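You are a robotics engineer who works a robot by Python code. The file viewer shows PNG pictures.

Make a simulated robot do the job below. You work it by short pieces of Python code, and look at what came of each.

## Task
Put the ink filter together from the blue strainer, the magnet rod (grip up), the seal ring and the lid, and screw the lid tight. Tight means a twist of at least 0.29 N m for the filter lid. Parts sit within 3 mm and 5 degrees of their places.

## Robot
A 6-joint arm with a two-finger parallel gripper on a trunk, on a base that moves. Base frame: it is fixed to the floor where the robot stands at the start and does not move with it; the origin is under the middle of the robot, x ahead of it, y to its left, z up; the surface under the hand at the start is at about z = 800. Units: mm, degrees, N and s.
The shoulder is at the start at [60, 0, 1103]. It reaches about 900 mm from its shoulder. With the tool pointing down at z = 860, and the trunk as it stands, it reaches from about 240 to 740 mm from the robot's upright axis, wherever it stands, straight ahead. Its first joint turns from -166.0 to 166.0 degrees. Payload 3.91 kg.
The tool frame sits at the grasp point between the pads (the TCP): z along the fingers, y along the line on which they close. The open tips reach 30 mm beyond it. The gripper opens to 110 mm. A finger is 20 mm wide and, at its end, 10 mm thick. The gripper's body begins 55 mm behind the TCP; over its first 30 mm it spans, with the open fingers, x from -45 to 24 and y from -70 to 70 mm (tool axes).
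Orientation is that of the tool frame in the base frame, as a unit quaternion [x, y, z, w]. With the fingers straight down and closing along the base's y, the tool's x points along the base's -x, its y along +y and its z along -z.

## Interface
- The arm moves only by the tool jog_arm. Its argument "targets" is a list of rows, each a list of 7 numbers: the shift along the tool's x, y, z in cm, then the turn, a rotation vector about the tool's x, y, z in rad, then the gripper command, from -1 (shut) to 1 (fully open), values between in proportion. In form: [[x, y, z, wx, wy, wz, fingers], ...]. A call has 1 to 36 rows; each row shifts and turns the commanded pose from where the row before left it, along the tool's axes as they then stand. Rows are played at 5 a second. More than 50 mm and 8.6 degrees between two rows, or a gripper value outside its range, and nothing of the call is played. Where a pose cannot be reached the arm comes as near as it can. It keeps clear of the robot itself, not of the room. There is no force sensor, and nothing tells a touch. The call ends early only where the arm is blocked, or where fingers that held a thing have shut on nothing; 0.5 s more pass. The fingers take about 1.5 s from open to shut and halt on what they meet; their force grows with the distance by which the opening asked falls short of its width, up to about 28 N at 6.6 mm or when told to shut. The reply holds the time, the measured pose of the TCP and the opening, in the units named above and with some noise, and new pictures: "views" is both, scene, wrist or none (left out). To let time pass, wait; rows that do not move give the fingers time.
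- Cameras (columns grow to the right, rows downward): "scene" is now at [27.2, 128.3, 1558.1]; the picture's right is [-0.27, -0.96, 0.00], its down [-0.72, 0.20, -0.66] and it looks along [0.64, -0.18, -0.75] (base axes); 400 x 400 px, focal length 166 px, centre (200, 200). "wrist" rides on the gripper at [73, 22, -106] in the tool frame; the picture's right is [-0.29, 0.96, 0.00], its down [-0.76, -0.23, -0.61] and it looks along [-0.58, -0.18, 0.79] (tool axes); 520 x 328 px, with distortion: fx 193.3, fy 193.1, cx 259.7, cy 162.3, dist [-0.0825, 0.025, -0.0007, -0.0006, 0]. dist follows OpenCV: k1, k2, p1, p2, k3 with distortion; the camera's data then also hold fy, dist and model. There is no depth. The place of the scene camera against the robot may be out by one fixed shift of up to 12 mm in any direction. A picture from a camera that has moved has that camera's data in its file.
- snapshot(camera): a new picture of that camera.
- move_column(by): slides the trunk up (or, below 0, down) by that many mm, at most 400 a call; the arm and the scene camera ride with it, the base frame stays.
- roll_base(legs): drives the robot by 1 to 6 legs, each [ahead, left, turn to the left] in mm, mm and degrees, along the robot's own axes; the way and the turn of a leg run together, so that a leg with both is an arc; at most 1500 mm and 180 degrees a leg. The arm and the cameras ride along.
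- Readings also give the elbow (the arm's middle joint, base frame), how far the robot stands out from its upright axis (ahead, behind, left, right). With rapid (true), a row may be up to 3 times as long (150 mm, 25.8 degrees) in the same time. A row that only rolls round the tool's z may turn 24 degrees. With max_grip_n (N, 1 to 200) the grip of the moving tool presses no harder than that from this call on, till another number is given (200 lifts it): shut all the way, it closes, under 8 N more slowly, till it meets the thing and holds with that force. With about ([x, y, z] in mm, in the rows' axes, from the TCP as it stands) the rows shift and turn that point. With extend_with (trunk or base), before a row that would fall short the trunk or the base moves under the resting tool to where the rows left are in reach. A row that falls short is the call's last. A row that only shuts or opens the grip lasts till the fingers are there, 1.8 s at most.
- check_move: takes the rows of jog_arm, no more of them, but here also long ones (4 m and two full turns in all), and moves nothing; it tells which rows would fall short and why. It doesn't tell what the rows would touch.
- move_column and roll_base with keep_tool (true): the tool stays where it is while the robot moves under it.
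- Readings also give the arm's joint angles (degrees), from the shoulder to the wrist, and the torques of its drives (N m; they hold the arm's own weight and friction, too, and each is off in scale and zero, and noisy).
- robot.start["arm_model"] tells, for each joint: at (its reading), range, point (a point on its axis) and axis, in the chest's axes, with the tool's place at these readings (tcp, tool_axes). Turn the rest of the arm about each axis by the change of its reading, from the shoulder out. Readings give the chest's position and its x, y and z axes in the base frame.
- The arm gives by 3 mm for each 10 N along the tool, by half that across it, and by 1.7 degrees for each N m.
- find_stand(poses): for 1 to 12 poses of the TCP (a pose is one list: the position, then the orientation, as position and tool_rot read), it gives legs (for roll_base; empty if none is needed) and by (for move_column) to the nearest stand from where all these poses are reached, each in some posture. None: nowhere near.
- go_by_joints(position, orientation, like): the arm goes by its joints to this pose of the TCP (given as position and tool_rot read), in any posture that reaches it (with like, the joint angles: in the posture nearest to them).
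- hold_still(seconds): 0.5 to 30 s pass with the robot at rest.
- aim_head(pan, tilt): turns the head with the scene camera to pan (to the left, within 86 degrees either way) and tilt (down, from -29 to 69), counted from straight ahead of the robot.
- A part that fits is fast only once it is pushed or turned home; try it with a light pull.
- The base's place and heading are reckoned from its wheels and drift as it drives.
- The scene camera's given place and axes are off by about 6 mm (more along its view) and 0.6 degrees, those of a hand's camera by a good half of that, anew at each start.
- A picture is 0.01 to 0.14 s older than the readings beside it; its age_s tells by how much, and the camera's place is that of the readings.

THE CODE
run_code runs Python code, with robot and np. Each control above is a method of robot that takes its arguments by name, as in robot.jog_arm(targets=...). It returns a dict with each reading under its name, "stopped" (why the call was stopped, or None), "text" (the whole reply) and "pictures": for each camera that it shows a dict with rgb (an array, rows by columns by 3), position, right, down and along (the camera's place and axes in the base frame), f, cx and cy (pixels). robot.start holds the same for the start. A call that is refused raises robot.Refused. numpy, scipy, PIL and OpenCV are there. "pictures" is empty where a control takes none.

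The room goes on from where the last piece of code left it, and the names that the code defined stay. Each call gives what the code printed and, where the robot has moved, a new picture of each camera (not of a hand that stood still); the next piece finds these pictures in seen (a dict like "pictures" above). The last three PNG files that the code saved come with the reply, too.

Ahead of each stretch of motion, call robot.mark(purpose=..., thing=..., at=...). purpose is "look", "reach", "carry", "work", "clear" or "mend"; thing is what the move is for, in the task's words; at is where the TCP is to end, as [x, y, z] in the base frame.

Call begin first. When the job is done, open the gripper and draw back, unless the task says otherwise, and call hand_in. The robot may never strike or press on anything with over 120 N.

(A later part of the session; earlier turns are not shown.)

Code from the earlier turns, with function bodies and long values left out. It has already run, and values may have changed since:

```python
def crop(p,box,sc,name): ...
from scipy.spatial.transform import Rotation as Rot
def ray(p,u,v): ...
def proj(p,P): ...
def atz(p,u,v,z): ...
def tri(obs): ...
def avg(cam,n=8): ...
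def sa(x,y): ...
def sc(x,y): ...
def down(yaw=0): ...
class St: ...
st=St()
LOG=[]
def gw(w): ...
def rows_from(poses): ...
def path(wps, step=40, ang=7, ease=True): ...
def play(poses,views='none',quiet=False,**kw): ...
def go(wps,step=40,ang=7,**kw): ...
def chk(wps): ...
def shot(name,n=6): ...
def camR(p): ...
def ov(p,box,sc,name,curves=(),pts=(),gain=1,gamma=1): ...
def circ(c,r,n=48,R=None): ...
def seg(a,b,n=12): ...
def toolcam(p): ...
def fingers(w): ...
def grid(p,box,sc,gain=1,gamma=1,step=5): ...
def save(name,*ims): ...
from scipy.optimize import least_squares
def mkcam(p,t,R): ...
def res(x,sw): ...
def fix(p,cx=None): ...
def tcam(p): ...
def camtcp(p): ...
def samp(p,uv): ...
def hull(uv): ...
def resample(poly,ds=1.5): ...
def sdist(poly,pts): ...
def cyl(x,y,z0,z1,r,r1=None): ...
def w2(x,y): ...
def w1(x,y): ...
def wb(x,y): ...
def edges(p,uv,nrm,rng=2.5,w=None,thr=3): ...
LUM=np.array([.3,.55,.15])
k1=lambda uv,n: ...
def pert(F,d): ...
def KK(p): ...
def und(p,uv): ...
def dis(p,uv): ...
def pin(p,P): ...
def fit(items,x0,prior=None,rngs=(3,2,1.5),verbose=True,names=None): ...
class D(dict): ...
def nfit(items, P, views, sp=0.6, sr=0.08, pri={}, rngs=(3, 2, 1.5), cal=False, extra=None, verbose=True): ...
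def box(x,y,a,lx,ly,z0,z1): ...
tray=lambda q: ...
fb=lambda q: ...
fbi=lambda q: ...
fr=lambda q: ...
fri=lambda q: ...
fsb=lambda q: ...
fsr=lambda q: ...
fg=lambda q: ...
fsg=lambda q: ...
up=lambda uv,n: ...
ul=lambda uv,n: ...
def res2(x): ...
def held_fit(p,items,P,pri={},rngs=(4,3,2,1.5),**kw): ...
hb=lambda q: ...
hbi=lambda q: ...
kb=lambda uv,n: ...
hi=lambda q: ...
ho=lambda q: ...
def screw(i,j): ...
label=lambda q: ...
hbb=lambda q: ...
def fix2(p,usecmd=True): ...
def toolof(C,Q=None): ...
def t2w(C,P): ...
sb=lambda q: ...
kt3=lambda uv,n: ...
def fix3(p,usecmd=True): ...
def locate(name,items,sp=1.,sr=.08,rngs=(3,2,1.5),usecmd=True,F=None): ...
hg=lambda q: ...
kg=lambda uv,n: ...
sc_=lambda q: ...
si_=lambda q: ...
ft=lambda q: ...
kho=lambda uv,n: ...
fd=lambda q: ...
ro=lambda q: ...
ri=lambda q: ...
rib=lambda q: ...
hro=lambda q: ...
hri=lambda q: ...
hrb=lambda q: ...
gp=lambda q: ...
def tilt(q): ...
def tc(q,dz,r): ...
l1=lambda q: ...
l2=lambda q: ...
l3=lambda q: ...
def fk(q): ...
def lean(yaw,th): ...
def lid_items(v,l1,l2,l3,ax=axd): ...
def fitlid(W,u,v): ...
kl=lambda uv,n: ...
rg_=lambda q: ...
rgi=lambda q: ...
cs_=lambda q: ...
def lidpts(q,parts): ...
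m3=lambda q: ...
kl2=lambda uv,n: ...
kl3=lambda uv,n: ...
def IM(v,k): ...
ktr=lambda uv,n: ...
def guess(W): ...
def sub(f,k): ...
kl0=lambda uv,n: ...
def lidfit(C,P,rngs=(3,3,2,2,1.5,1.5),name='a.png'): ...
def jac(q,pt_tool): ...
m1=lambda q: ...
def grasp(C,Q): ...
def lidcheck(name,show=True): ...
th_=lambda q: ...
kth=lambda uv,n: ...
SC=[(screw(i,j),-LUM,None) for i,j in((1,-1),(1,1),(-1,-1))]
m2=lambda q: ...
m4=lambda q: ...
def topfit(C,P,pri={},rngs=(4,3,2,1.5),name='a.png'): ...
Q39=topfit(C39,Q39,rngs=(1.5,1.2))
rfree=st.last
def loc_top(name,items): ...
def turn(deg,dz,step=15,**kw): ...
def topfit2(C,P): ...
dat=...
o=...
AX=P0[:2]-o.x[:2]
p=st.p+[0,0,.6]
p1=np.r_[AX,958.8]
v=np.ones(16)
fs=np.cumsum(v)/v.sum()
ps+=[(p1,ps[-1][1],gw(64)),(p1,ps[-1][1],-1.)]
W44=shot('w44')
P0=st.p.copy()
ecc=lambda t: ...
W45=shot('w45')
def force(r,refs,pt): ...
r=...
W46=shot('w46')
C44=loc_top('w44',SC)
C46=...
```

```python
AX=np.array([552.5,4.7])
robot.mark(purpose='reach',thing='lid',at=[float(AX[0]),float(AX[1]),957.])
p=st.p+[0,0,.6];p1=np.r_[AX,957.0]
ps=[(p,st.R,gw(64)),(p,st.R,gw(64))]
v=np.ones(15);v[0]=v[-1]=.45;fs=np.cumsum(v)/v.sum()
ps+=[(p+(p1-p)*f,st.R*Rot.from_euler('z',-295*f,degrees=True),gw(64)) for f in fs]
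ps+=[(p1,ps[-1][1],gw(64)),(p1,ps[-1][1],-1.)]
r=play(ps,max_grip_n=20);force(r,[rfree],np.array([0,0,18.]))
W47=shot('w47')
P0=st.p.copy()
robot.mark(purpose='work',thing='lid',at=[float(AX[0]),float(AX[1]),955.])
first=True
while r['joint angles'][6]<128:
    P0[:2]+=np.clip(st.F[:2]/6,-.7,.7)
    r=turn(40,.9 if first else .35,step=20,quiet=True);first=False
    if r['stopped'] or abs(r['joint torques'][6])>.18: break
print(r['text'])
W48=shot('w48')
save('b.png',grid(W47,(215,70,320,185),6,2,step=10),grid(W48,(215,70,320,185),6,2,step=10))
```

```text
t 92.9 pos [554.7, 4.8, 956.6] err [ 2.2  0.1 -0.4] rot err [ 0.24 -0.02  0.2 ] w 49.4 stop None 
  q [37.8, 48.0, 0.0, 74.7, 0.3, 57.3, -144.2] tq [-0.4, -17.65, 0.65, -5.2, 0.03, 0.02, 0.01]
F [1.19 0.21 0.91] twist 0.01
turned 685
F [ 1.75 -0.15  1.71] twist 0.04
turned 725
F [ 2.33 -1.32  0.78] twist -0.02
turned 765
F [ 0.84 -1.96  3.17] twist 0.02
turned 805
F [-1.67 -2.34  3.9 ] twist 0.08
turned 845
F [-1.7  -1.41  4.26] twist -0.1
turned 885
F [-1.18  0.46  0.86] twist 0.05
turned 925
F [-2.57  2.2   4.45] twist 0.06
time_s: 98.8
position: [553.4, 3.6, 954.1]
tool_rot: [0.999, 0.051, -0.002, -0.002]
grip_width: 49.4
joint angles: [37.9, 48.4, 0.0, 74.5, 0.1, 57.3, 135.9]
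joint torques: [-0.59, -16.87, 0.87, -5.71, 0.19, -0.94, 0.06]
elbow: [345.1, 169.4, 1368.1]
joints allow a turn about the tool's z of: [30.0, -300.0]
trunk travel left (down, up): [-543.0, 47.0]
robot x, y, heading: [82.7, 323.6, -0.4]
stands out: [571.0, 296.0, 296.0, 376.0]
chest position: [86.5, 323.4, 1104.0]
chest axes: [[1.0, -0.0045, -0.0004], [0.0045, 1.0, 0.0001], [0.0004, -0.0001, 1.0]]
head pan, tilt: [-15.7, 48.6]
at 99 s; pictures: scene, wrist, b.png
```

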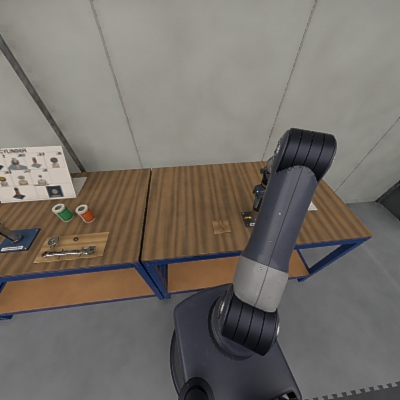

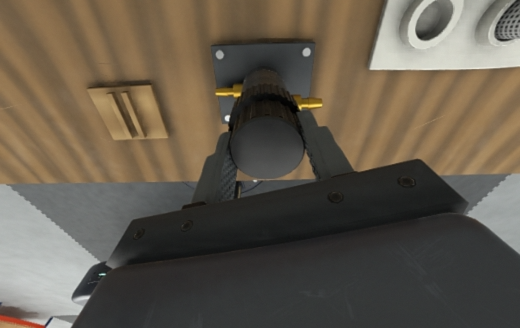

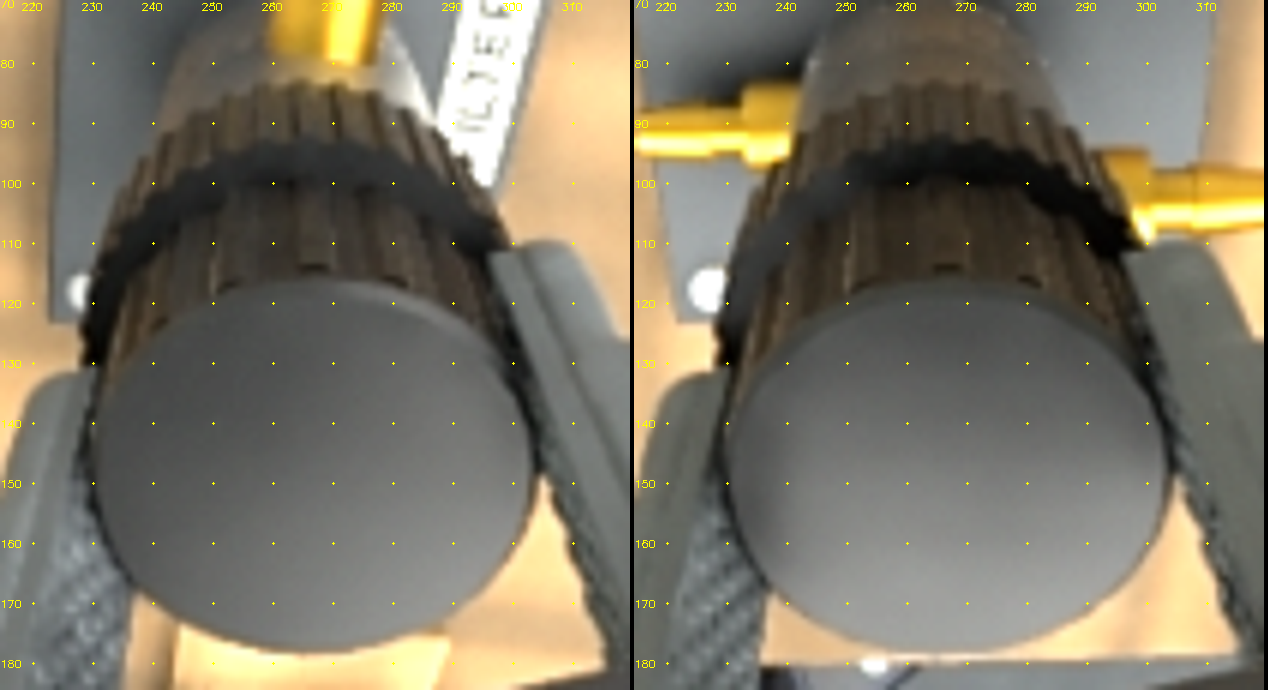

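```python
C48=loc_top('w48',SC[:2]+[(fsg,LUM,None)])
Q48=topfit2(C48,D(Q39,z=895.5))
C47=loc_top('w47',[SC[0],SC[2]])
Q47=topfit2(C47,D(Q39,z=897.5))
```

```text
c_x=1.68(0.50), c_y=1.08(0.50), c_z=-0.35(0.36), c_a=-0.07(0.10), c_b=-0.03(0.11), c_c=0.22(0.06)
rms [(20, 0.2), (19, 0.25), (74, 0.34)]
w48 [557.83   4.14 953.1 ] [ 5.07  0.52 -0.9 ]
x=557.26(0.12), y=4.55(0.11), z=896.00(0.23), a=0.03(0.17), b=0.08(0.17), r1=29.97(0.01), h2=54.08(0.01), r3=23.92(0.01), r2=25.00(0.01)
rms [(60, 0.44), (47, 0.55), (46, 0.72)]
in tool [-0.59 -0.3  57.1 ]
c_x=0.24(0.53), c_y=0.88(0.53), c_z=0.27(0.88), c_a=0.02(0.11), c_b=-0.01(0.11), c_c=0.09(0.11)
rms [(20, 0.31), (20, 0.31)]
w47 [557.27   4.53 955.85] [ 4.77 -0.17 -1.15]
x=557.67(0.11), y=5.36(0.12), z=897.86(0.23), a=0.02(0.18), b=-0.05(0.18), r1=29.97(0.01), h2=54.08(0.01), r3=23.92(0.01), r2=25.00(0.01)
rms [(61, 0.44), (44, 0.4), (44, 0.74)]
in tool [-0.73 -0.26 58.  ]
at 99 s; pictures: none, as the robot has not moved
```

```python
P0[:2]+=np.clip(st.F[:2]/6,-.7,.7)
r=turn(31,.1,step=16,quiet=True)
if abs(r['joint torques'][6])<.18:
    AX=np.array([552.6,4.6])
    robot.mark(purpose='reach',thing='lid',at=[float(AX[0]),float(AX[1]),955.])
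    p=st.p+[0,0,.6];p1=np.r_[AX,954.8]
    ps=[(p,st.R,gw(64)),(p,st.R,gw(64))]
    v=np.ones(16);v[0]=v[-1]=.45;fs=np.cumsum(v)/v.sum()
    ps+=[(p+(p1-p)*f,st.R*Rot.from_euler('z',-330*f,degrees=True),gw(64)) for f in fs]
    ps+=[(p1,ps[-1][1],gw(64)),(p1,ps[-1][1],-1.)]
    r=play(ps,max_grip_n=20);force(r,[rfree],np.array([0,0,18.]))
    W49=shot('w49')
    P0=st.p.copy()
    robot.mark(purpose='work',thing='lid',at=[float(AX[0]),float(AX[1]),953.])
    first=True
    while r['joint angles'][6]<128:
        P0[:2]+=np.clip(st.F[:2]/6,-.7,.7)
        r=turn(40,.8 if first else .3,step=20,quiet=True);first=False
        if r['stopped'] or abs(r['joint torques'][6])>.18: break
else: W49=W48
print(r['text'])
W50=shot('w50')
save('b.png',grid(W49,(215,70,320,185),6,2,step=10),grid(W50,(215,70,320,185),6,2,step=10))
```

```text
turned 956
F [-2.77  1.66  2.02] twist 0.1
t 105.3 pos [553.8, 4.5, 954.3] err [ 1.2 -0.1 -0.5] rot err [ 0.36 -0.04  0.58] w 49.4 stop None 
  q [37.9, 48.4, 0.0, 74.6, 0.4, 57.0, -163.5] tq [-0.33, -17.7, 0.67, -5.21, -0.15, 0.01, 0.07]
F [1.64 0.83 0.86] twist 0.07
turned 996
F [ 3.22 -0.47 -0.27] twist 0.06
turned 1036
F [-0.56  0.01  0.85] twist 0.02
turned 1076
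F [ 1.81 -1.84  0.32] twist 0.0
turned 1116
F [-0.06  0.09  1.  ] twist 0.42
time_s: 108.5
position: [555.5, 4.1, 953.2]
tool_rot: [0.295, 0.955, 0.0, 0.0]
grip_width: 49.6
joint angles: [37.8, 48.5, 0.0, 74.5, 0.0, 57.0, -3.7]
joint torques: [0.12, -17.35, 0.74, -5.97, 0.3, -0.16, 0.42]
elbow: [344.9, 166.6, 1368.4]
joints allow a turn about the tool's z of: [170.0, -170.0]
trunk travel left (down, up): [-543.0, 47.0]
robot x, y, heading: [82.7, 323.6, -0.4]
stands out: [528.0, 296.0, 296.0, 377.0]
chest position: [86.8, 323.2, 1103.9]
chest axes: [[1.0, -0.0046, -0.0007], [0.0046, 1.0, 0.0003], [0.0007, -0.0003, 1.0]]
head pan, tilt: [-15.7, 48.6]
at 109 s; pictures: scene, wrist, b.png
```

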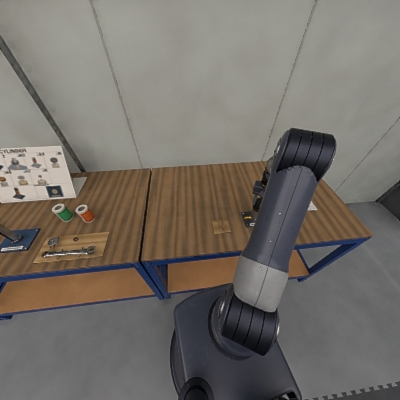

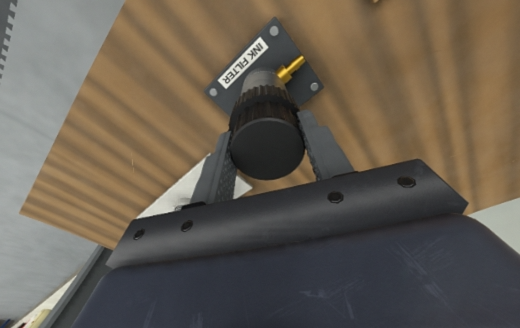

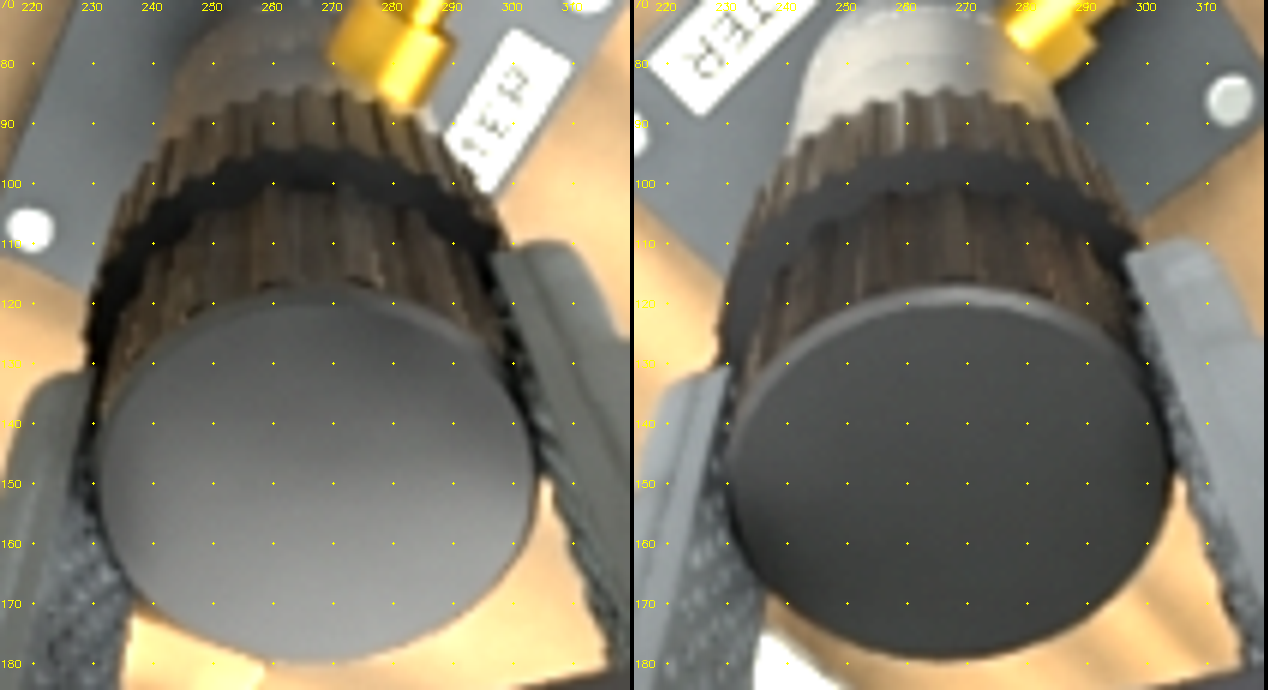

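```python
print('zero',np.mean([x[2]['joint torques'][6] for x in LOG[:25]]),np.std([x[2]['joint torques'][6] for x in LOG[:25]]))
r=turn(8,.05,step=4)
tq=[r['joint torques'][6]]
for i in range(2):
    r=robot.hold_still(seconds=.5);st.last=r;tq.append(r['joint torques'][6])
print(tq,r['joint angles'])
W51=shot('w51')
save('b.png',grid(W50,(230,75,305,135),8,2,step=10),grid(W51,(230,75,305,135),8,2,step=10))
```

```text
zero -0.004 0.05351635264103861
t 109.3 pos [555.7, 4.0, 953.2] err [ 2.08 -0.36  0.15] rot err [0.29 0.4  0.64] w 49.0 stop None 
  q [37.8, 48.6, 0.0, 74.3, 0.0, 57.3, 4.6] tq [0.04, -17.36, 0.43, -5.12, 0.37, -0.11, 0.33]
turned 1124
F [ 0.02 -0.39  1.8 ] twist 0.33
[0.33, 0.29, -0.04] [37.7, 48.6, 0.0, 74.4, 0.0, 57.2, 4.8]
at 110 s; pictures: scene, wrist, b.png
```

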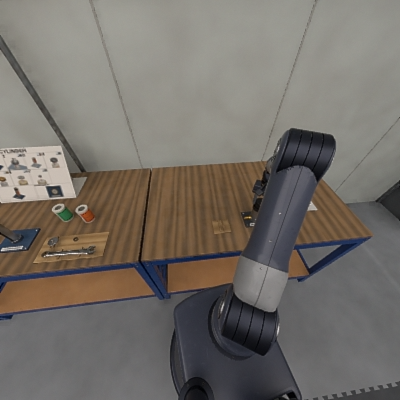

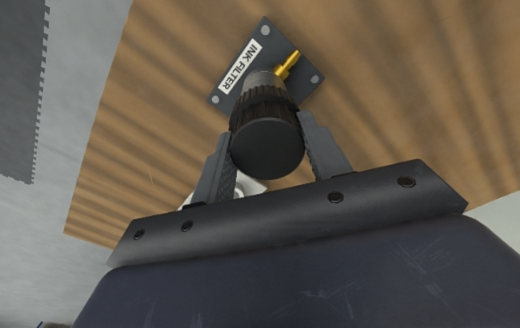

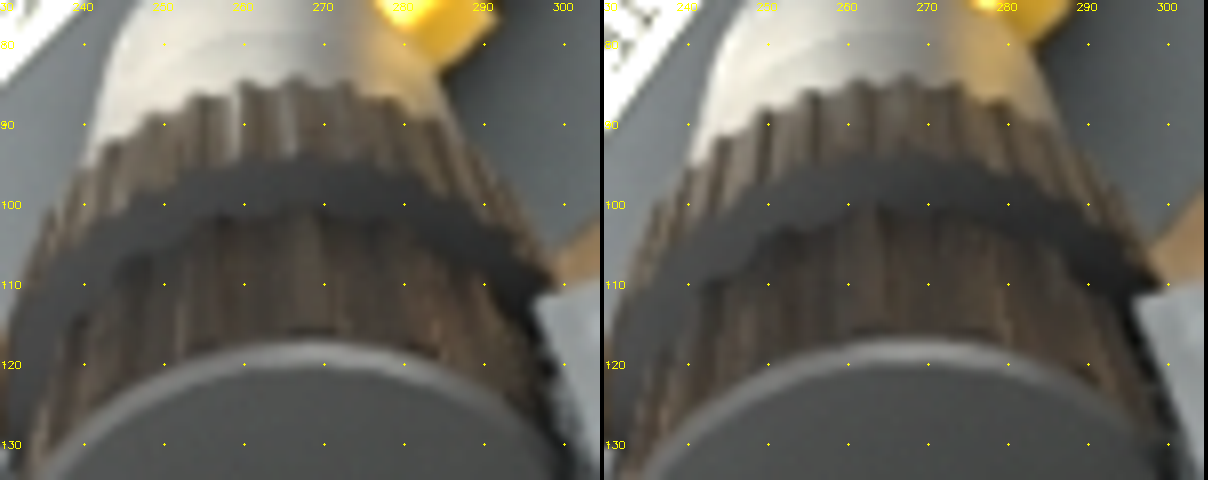

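```python
ps=[(st.p,st.R,-1.)]+[(st.p,st.R*Rot.from_euler('z',a,degrees=True),-1.) for a in(3,7,11,14)]
r=play(ps,max_grip_n=200);st.turned+=14
force(r,[rfree],np.array([0,0,18.]))
W52=shot('w52')
save('b.png',grid(W51,(230,75,305,135),8,2,step=10),grid(W52,(230,75,305,135),8,2,step=10))
C52=loc_top('w52',[(label,-LUM,None)]+[(screw(i,j),-LUM,None) for i,j in((-1,-1),(-1,1),(1,1))])
Q52=topfit2(C52,D(Q39,z=895))
```

```text
t 111.5 pos [556.4, 4.0, 952.0] err [ 2.78 -0.36 -1.05] rot err [0.11 0.22 1.4 ] w 49.2 stop None 
  q [37.8, 48.7, 0.0, 74.2, 0.0, 57.1, 17.8] tq [-0.53, -17.73, 0.51, -5.44, 0.74, 0.05, 0.45]
F [-0.55 -2.18  0.42] twist 0.45
c_x=0.29(0.51), c_y=-0.00(0.51), c_z=0.32(0.60), c_a=-0.01(0.11), c_b=0.02(0.11), c_c=0.55(0.10)
rms [(100, 0.3), (16, 0.63), (21, 0.61), (19, 0.69)]
w52 [558.63   3.62 951.75] [ 5.01 -0.74 -1.3 ]
x=558.19(0.12), y=2.91(0.12), z=893.60(0.22), a=-0.05(0.18), b=-0.00(0.17), r1=29.97(0.01), h2=54.08(0.01), r3=23.92(0.01), r2=25.00(0.01)
rms [(60, 0.51), (48, 0.33), (42, 0.77)]
in tool [-0.62 -0.63 58.15]
at 111 s; pictures: scene, wrist, b.png
```

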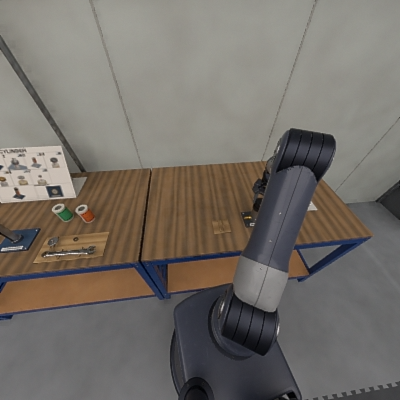

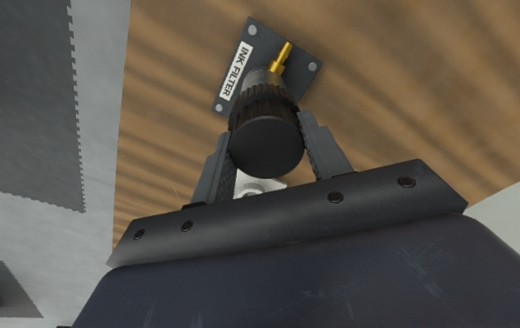

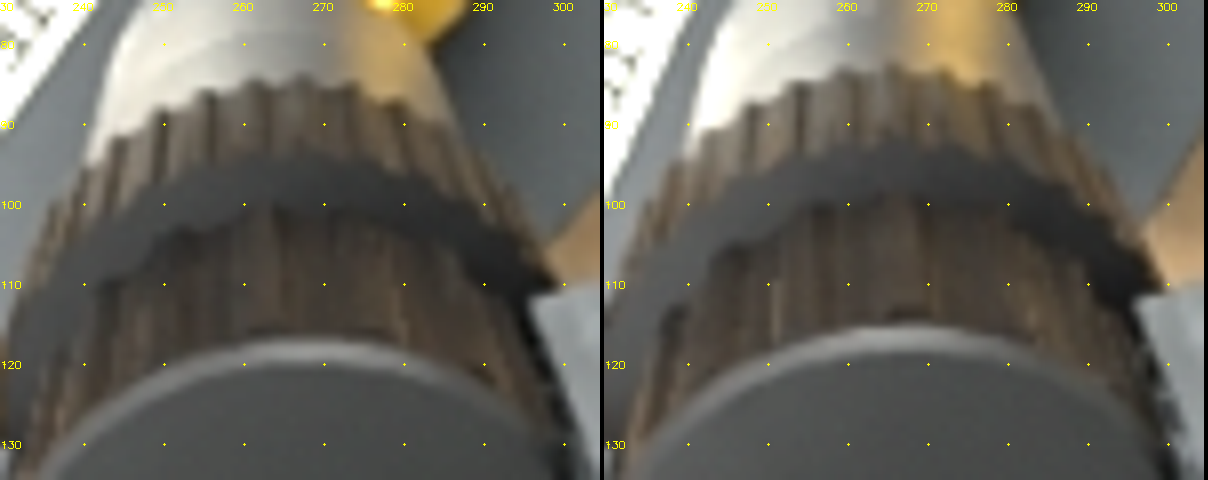

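```python
p=st.p.copy()
robot.mark(purpose='clear',thing='lid',at=[round(float(x)) for x in p+[-35,40,110]])
ps=[(p,st.R,gw(80)),(p,st.R,gw(80))];st.g=gw(80)
ps+=path([(p+[0,0,45],None,gw(95)),(p+[-35,40,110],None,1.)],step=30)
r=play(ps)
W53=shot('w53');S4=avg('scene')
save('a.png',grid(W53,(170,10,370,190),5,1.4,step=20))
save('b.png',grid(S4,(195,175,335,250),8,1.2,step=20))
```

```text
t 114.0 pos [523.1, 42.3, 1063.8] err [ 4.48 -2.06  0.75] rot err [0.01 0.28 0.38] w 107.8 stop None 
  q [36.6, 32.6, 0.0, 80.2, 0.0, 67.3, 20.2] tq [-0.52, -14.34, 1.01, -6.56, 0.29, 0.06, -0.02]
at 114 s; pictures: scene, wrist, a.png, b.png
```

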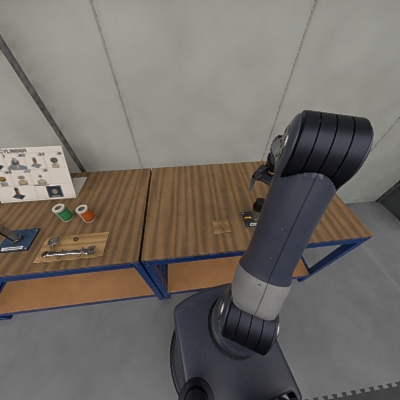

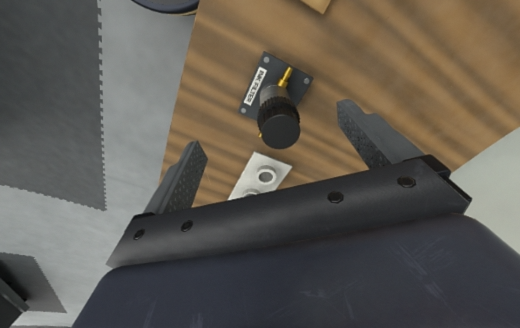

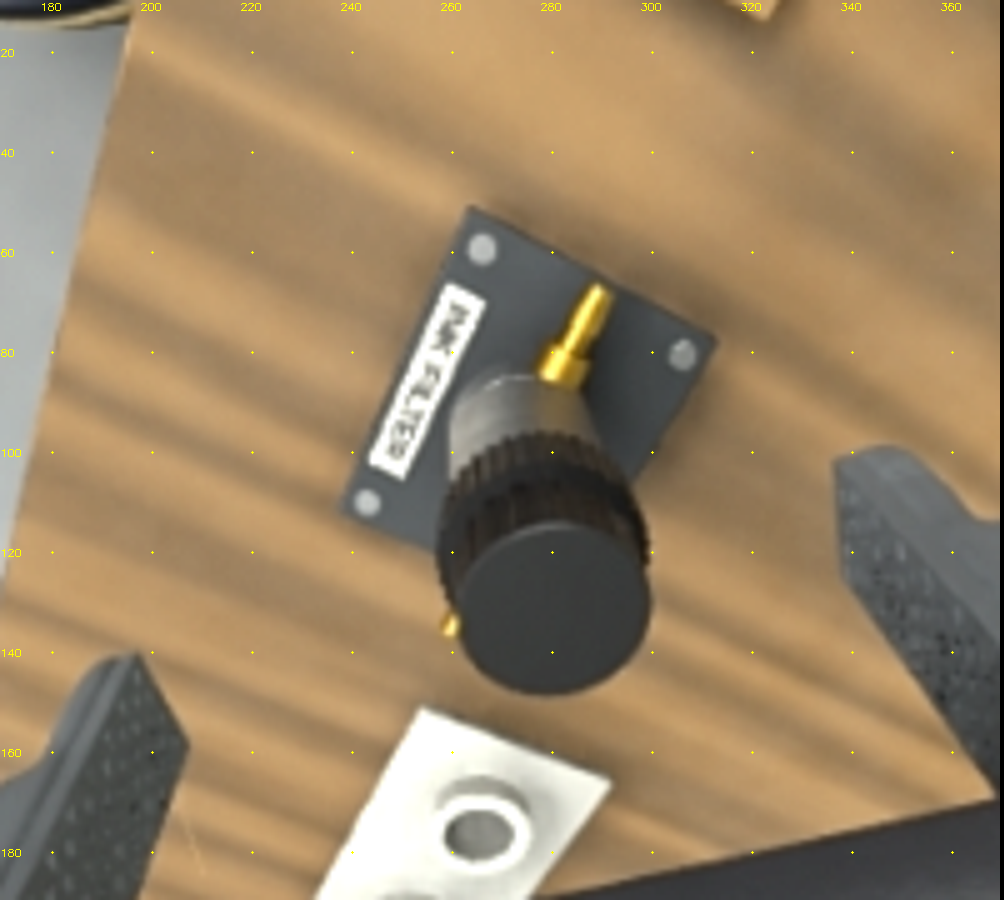

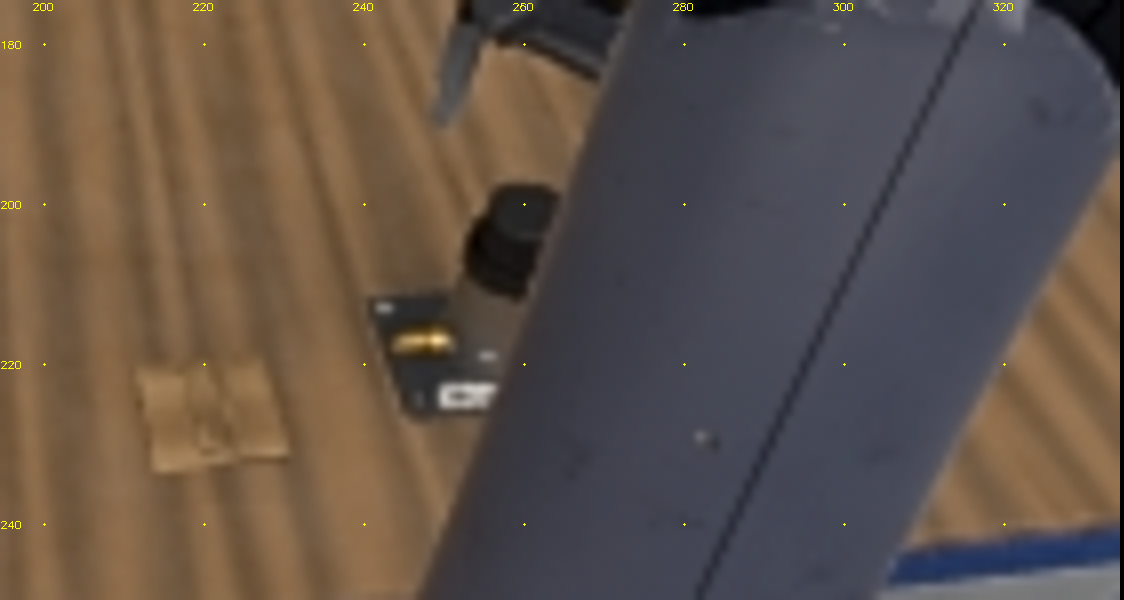

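Request:
hand_in()

```text
Handed in.
```

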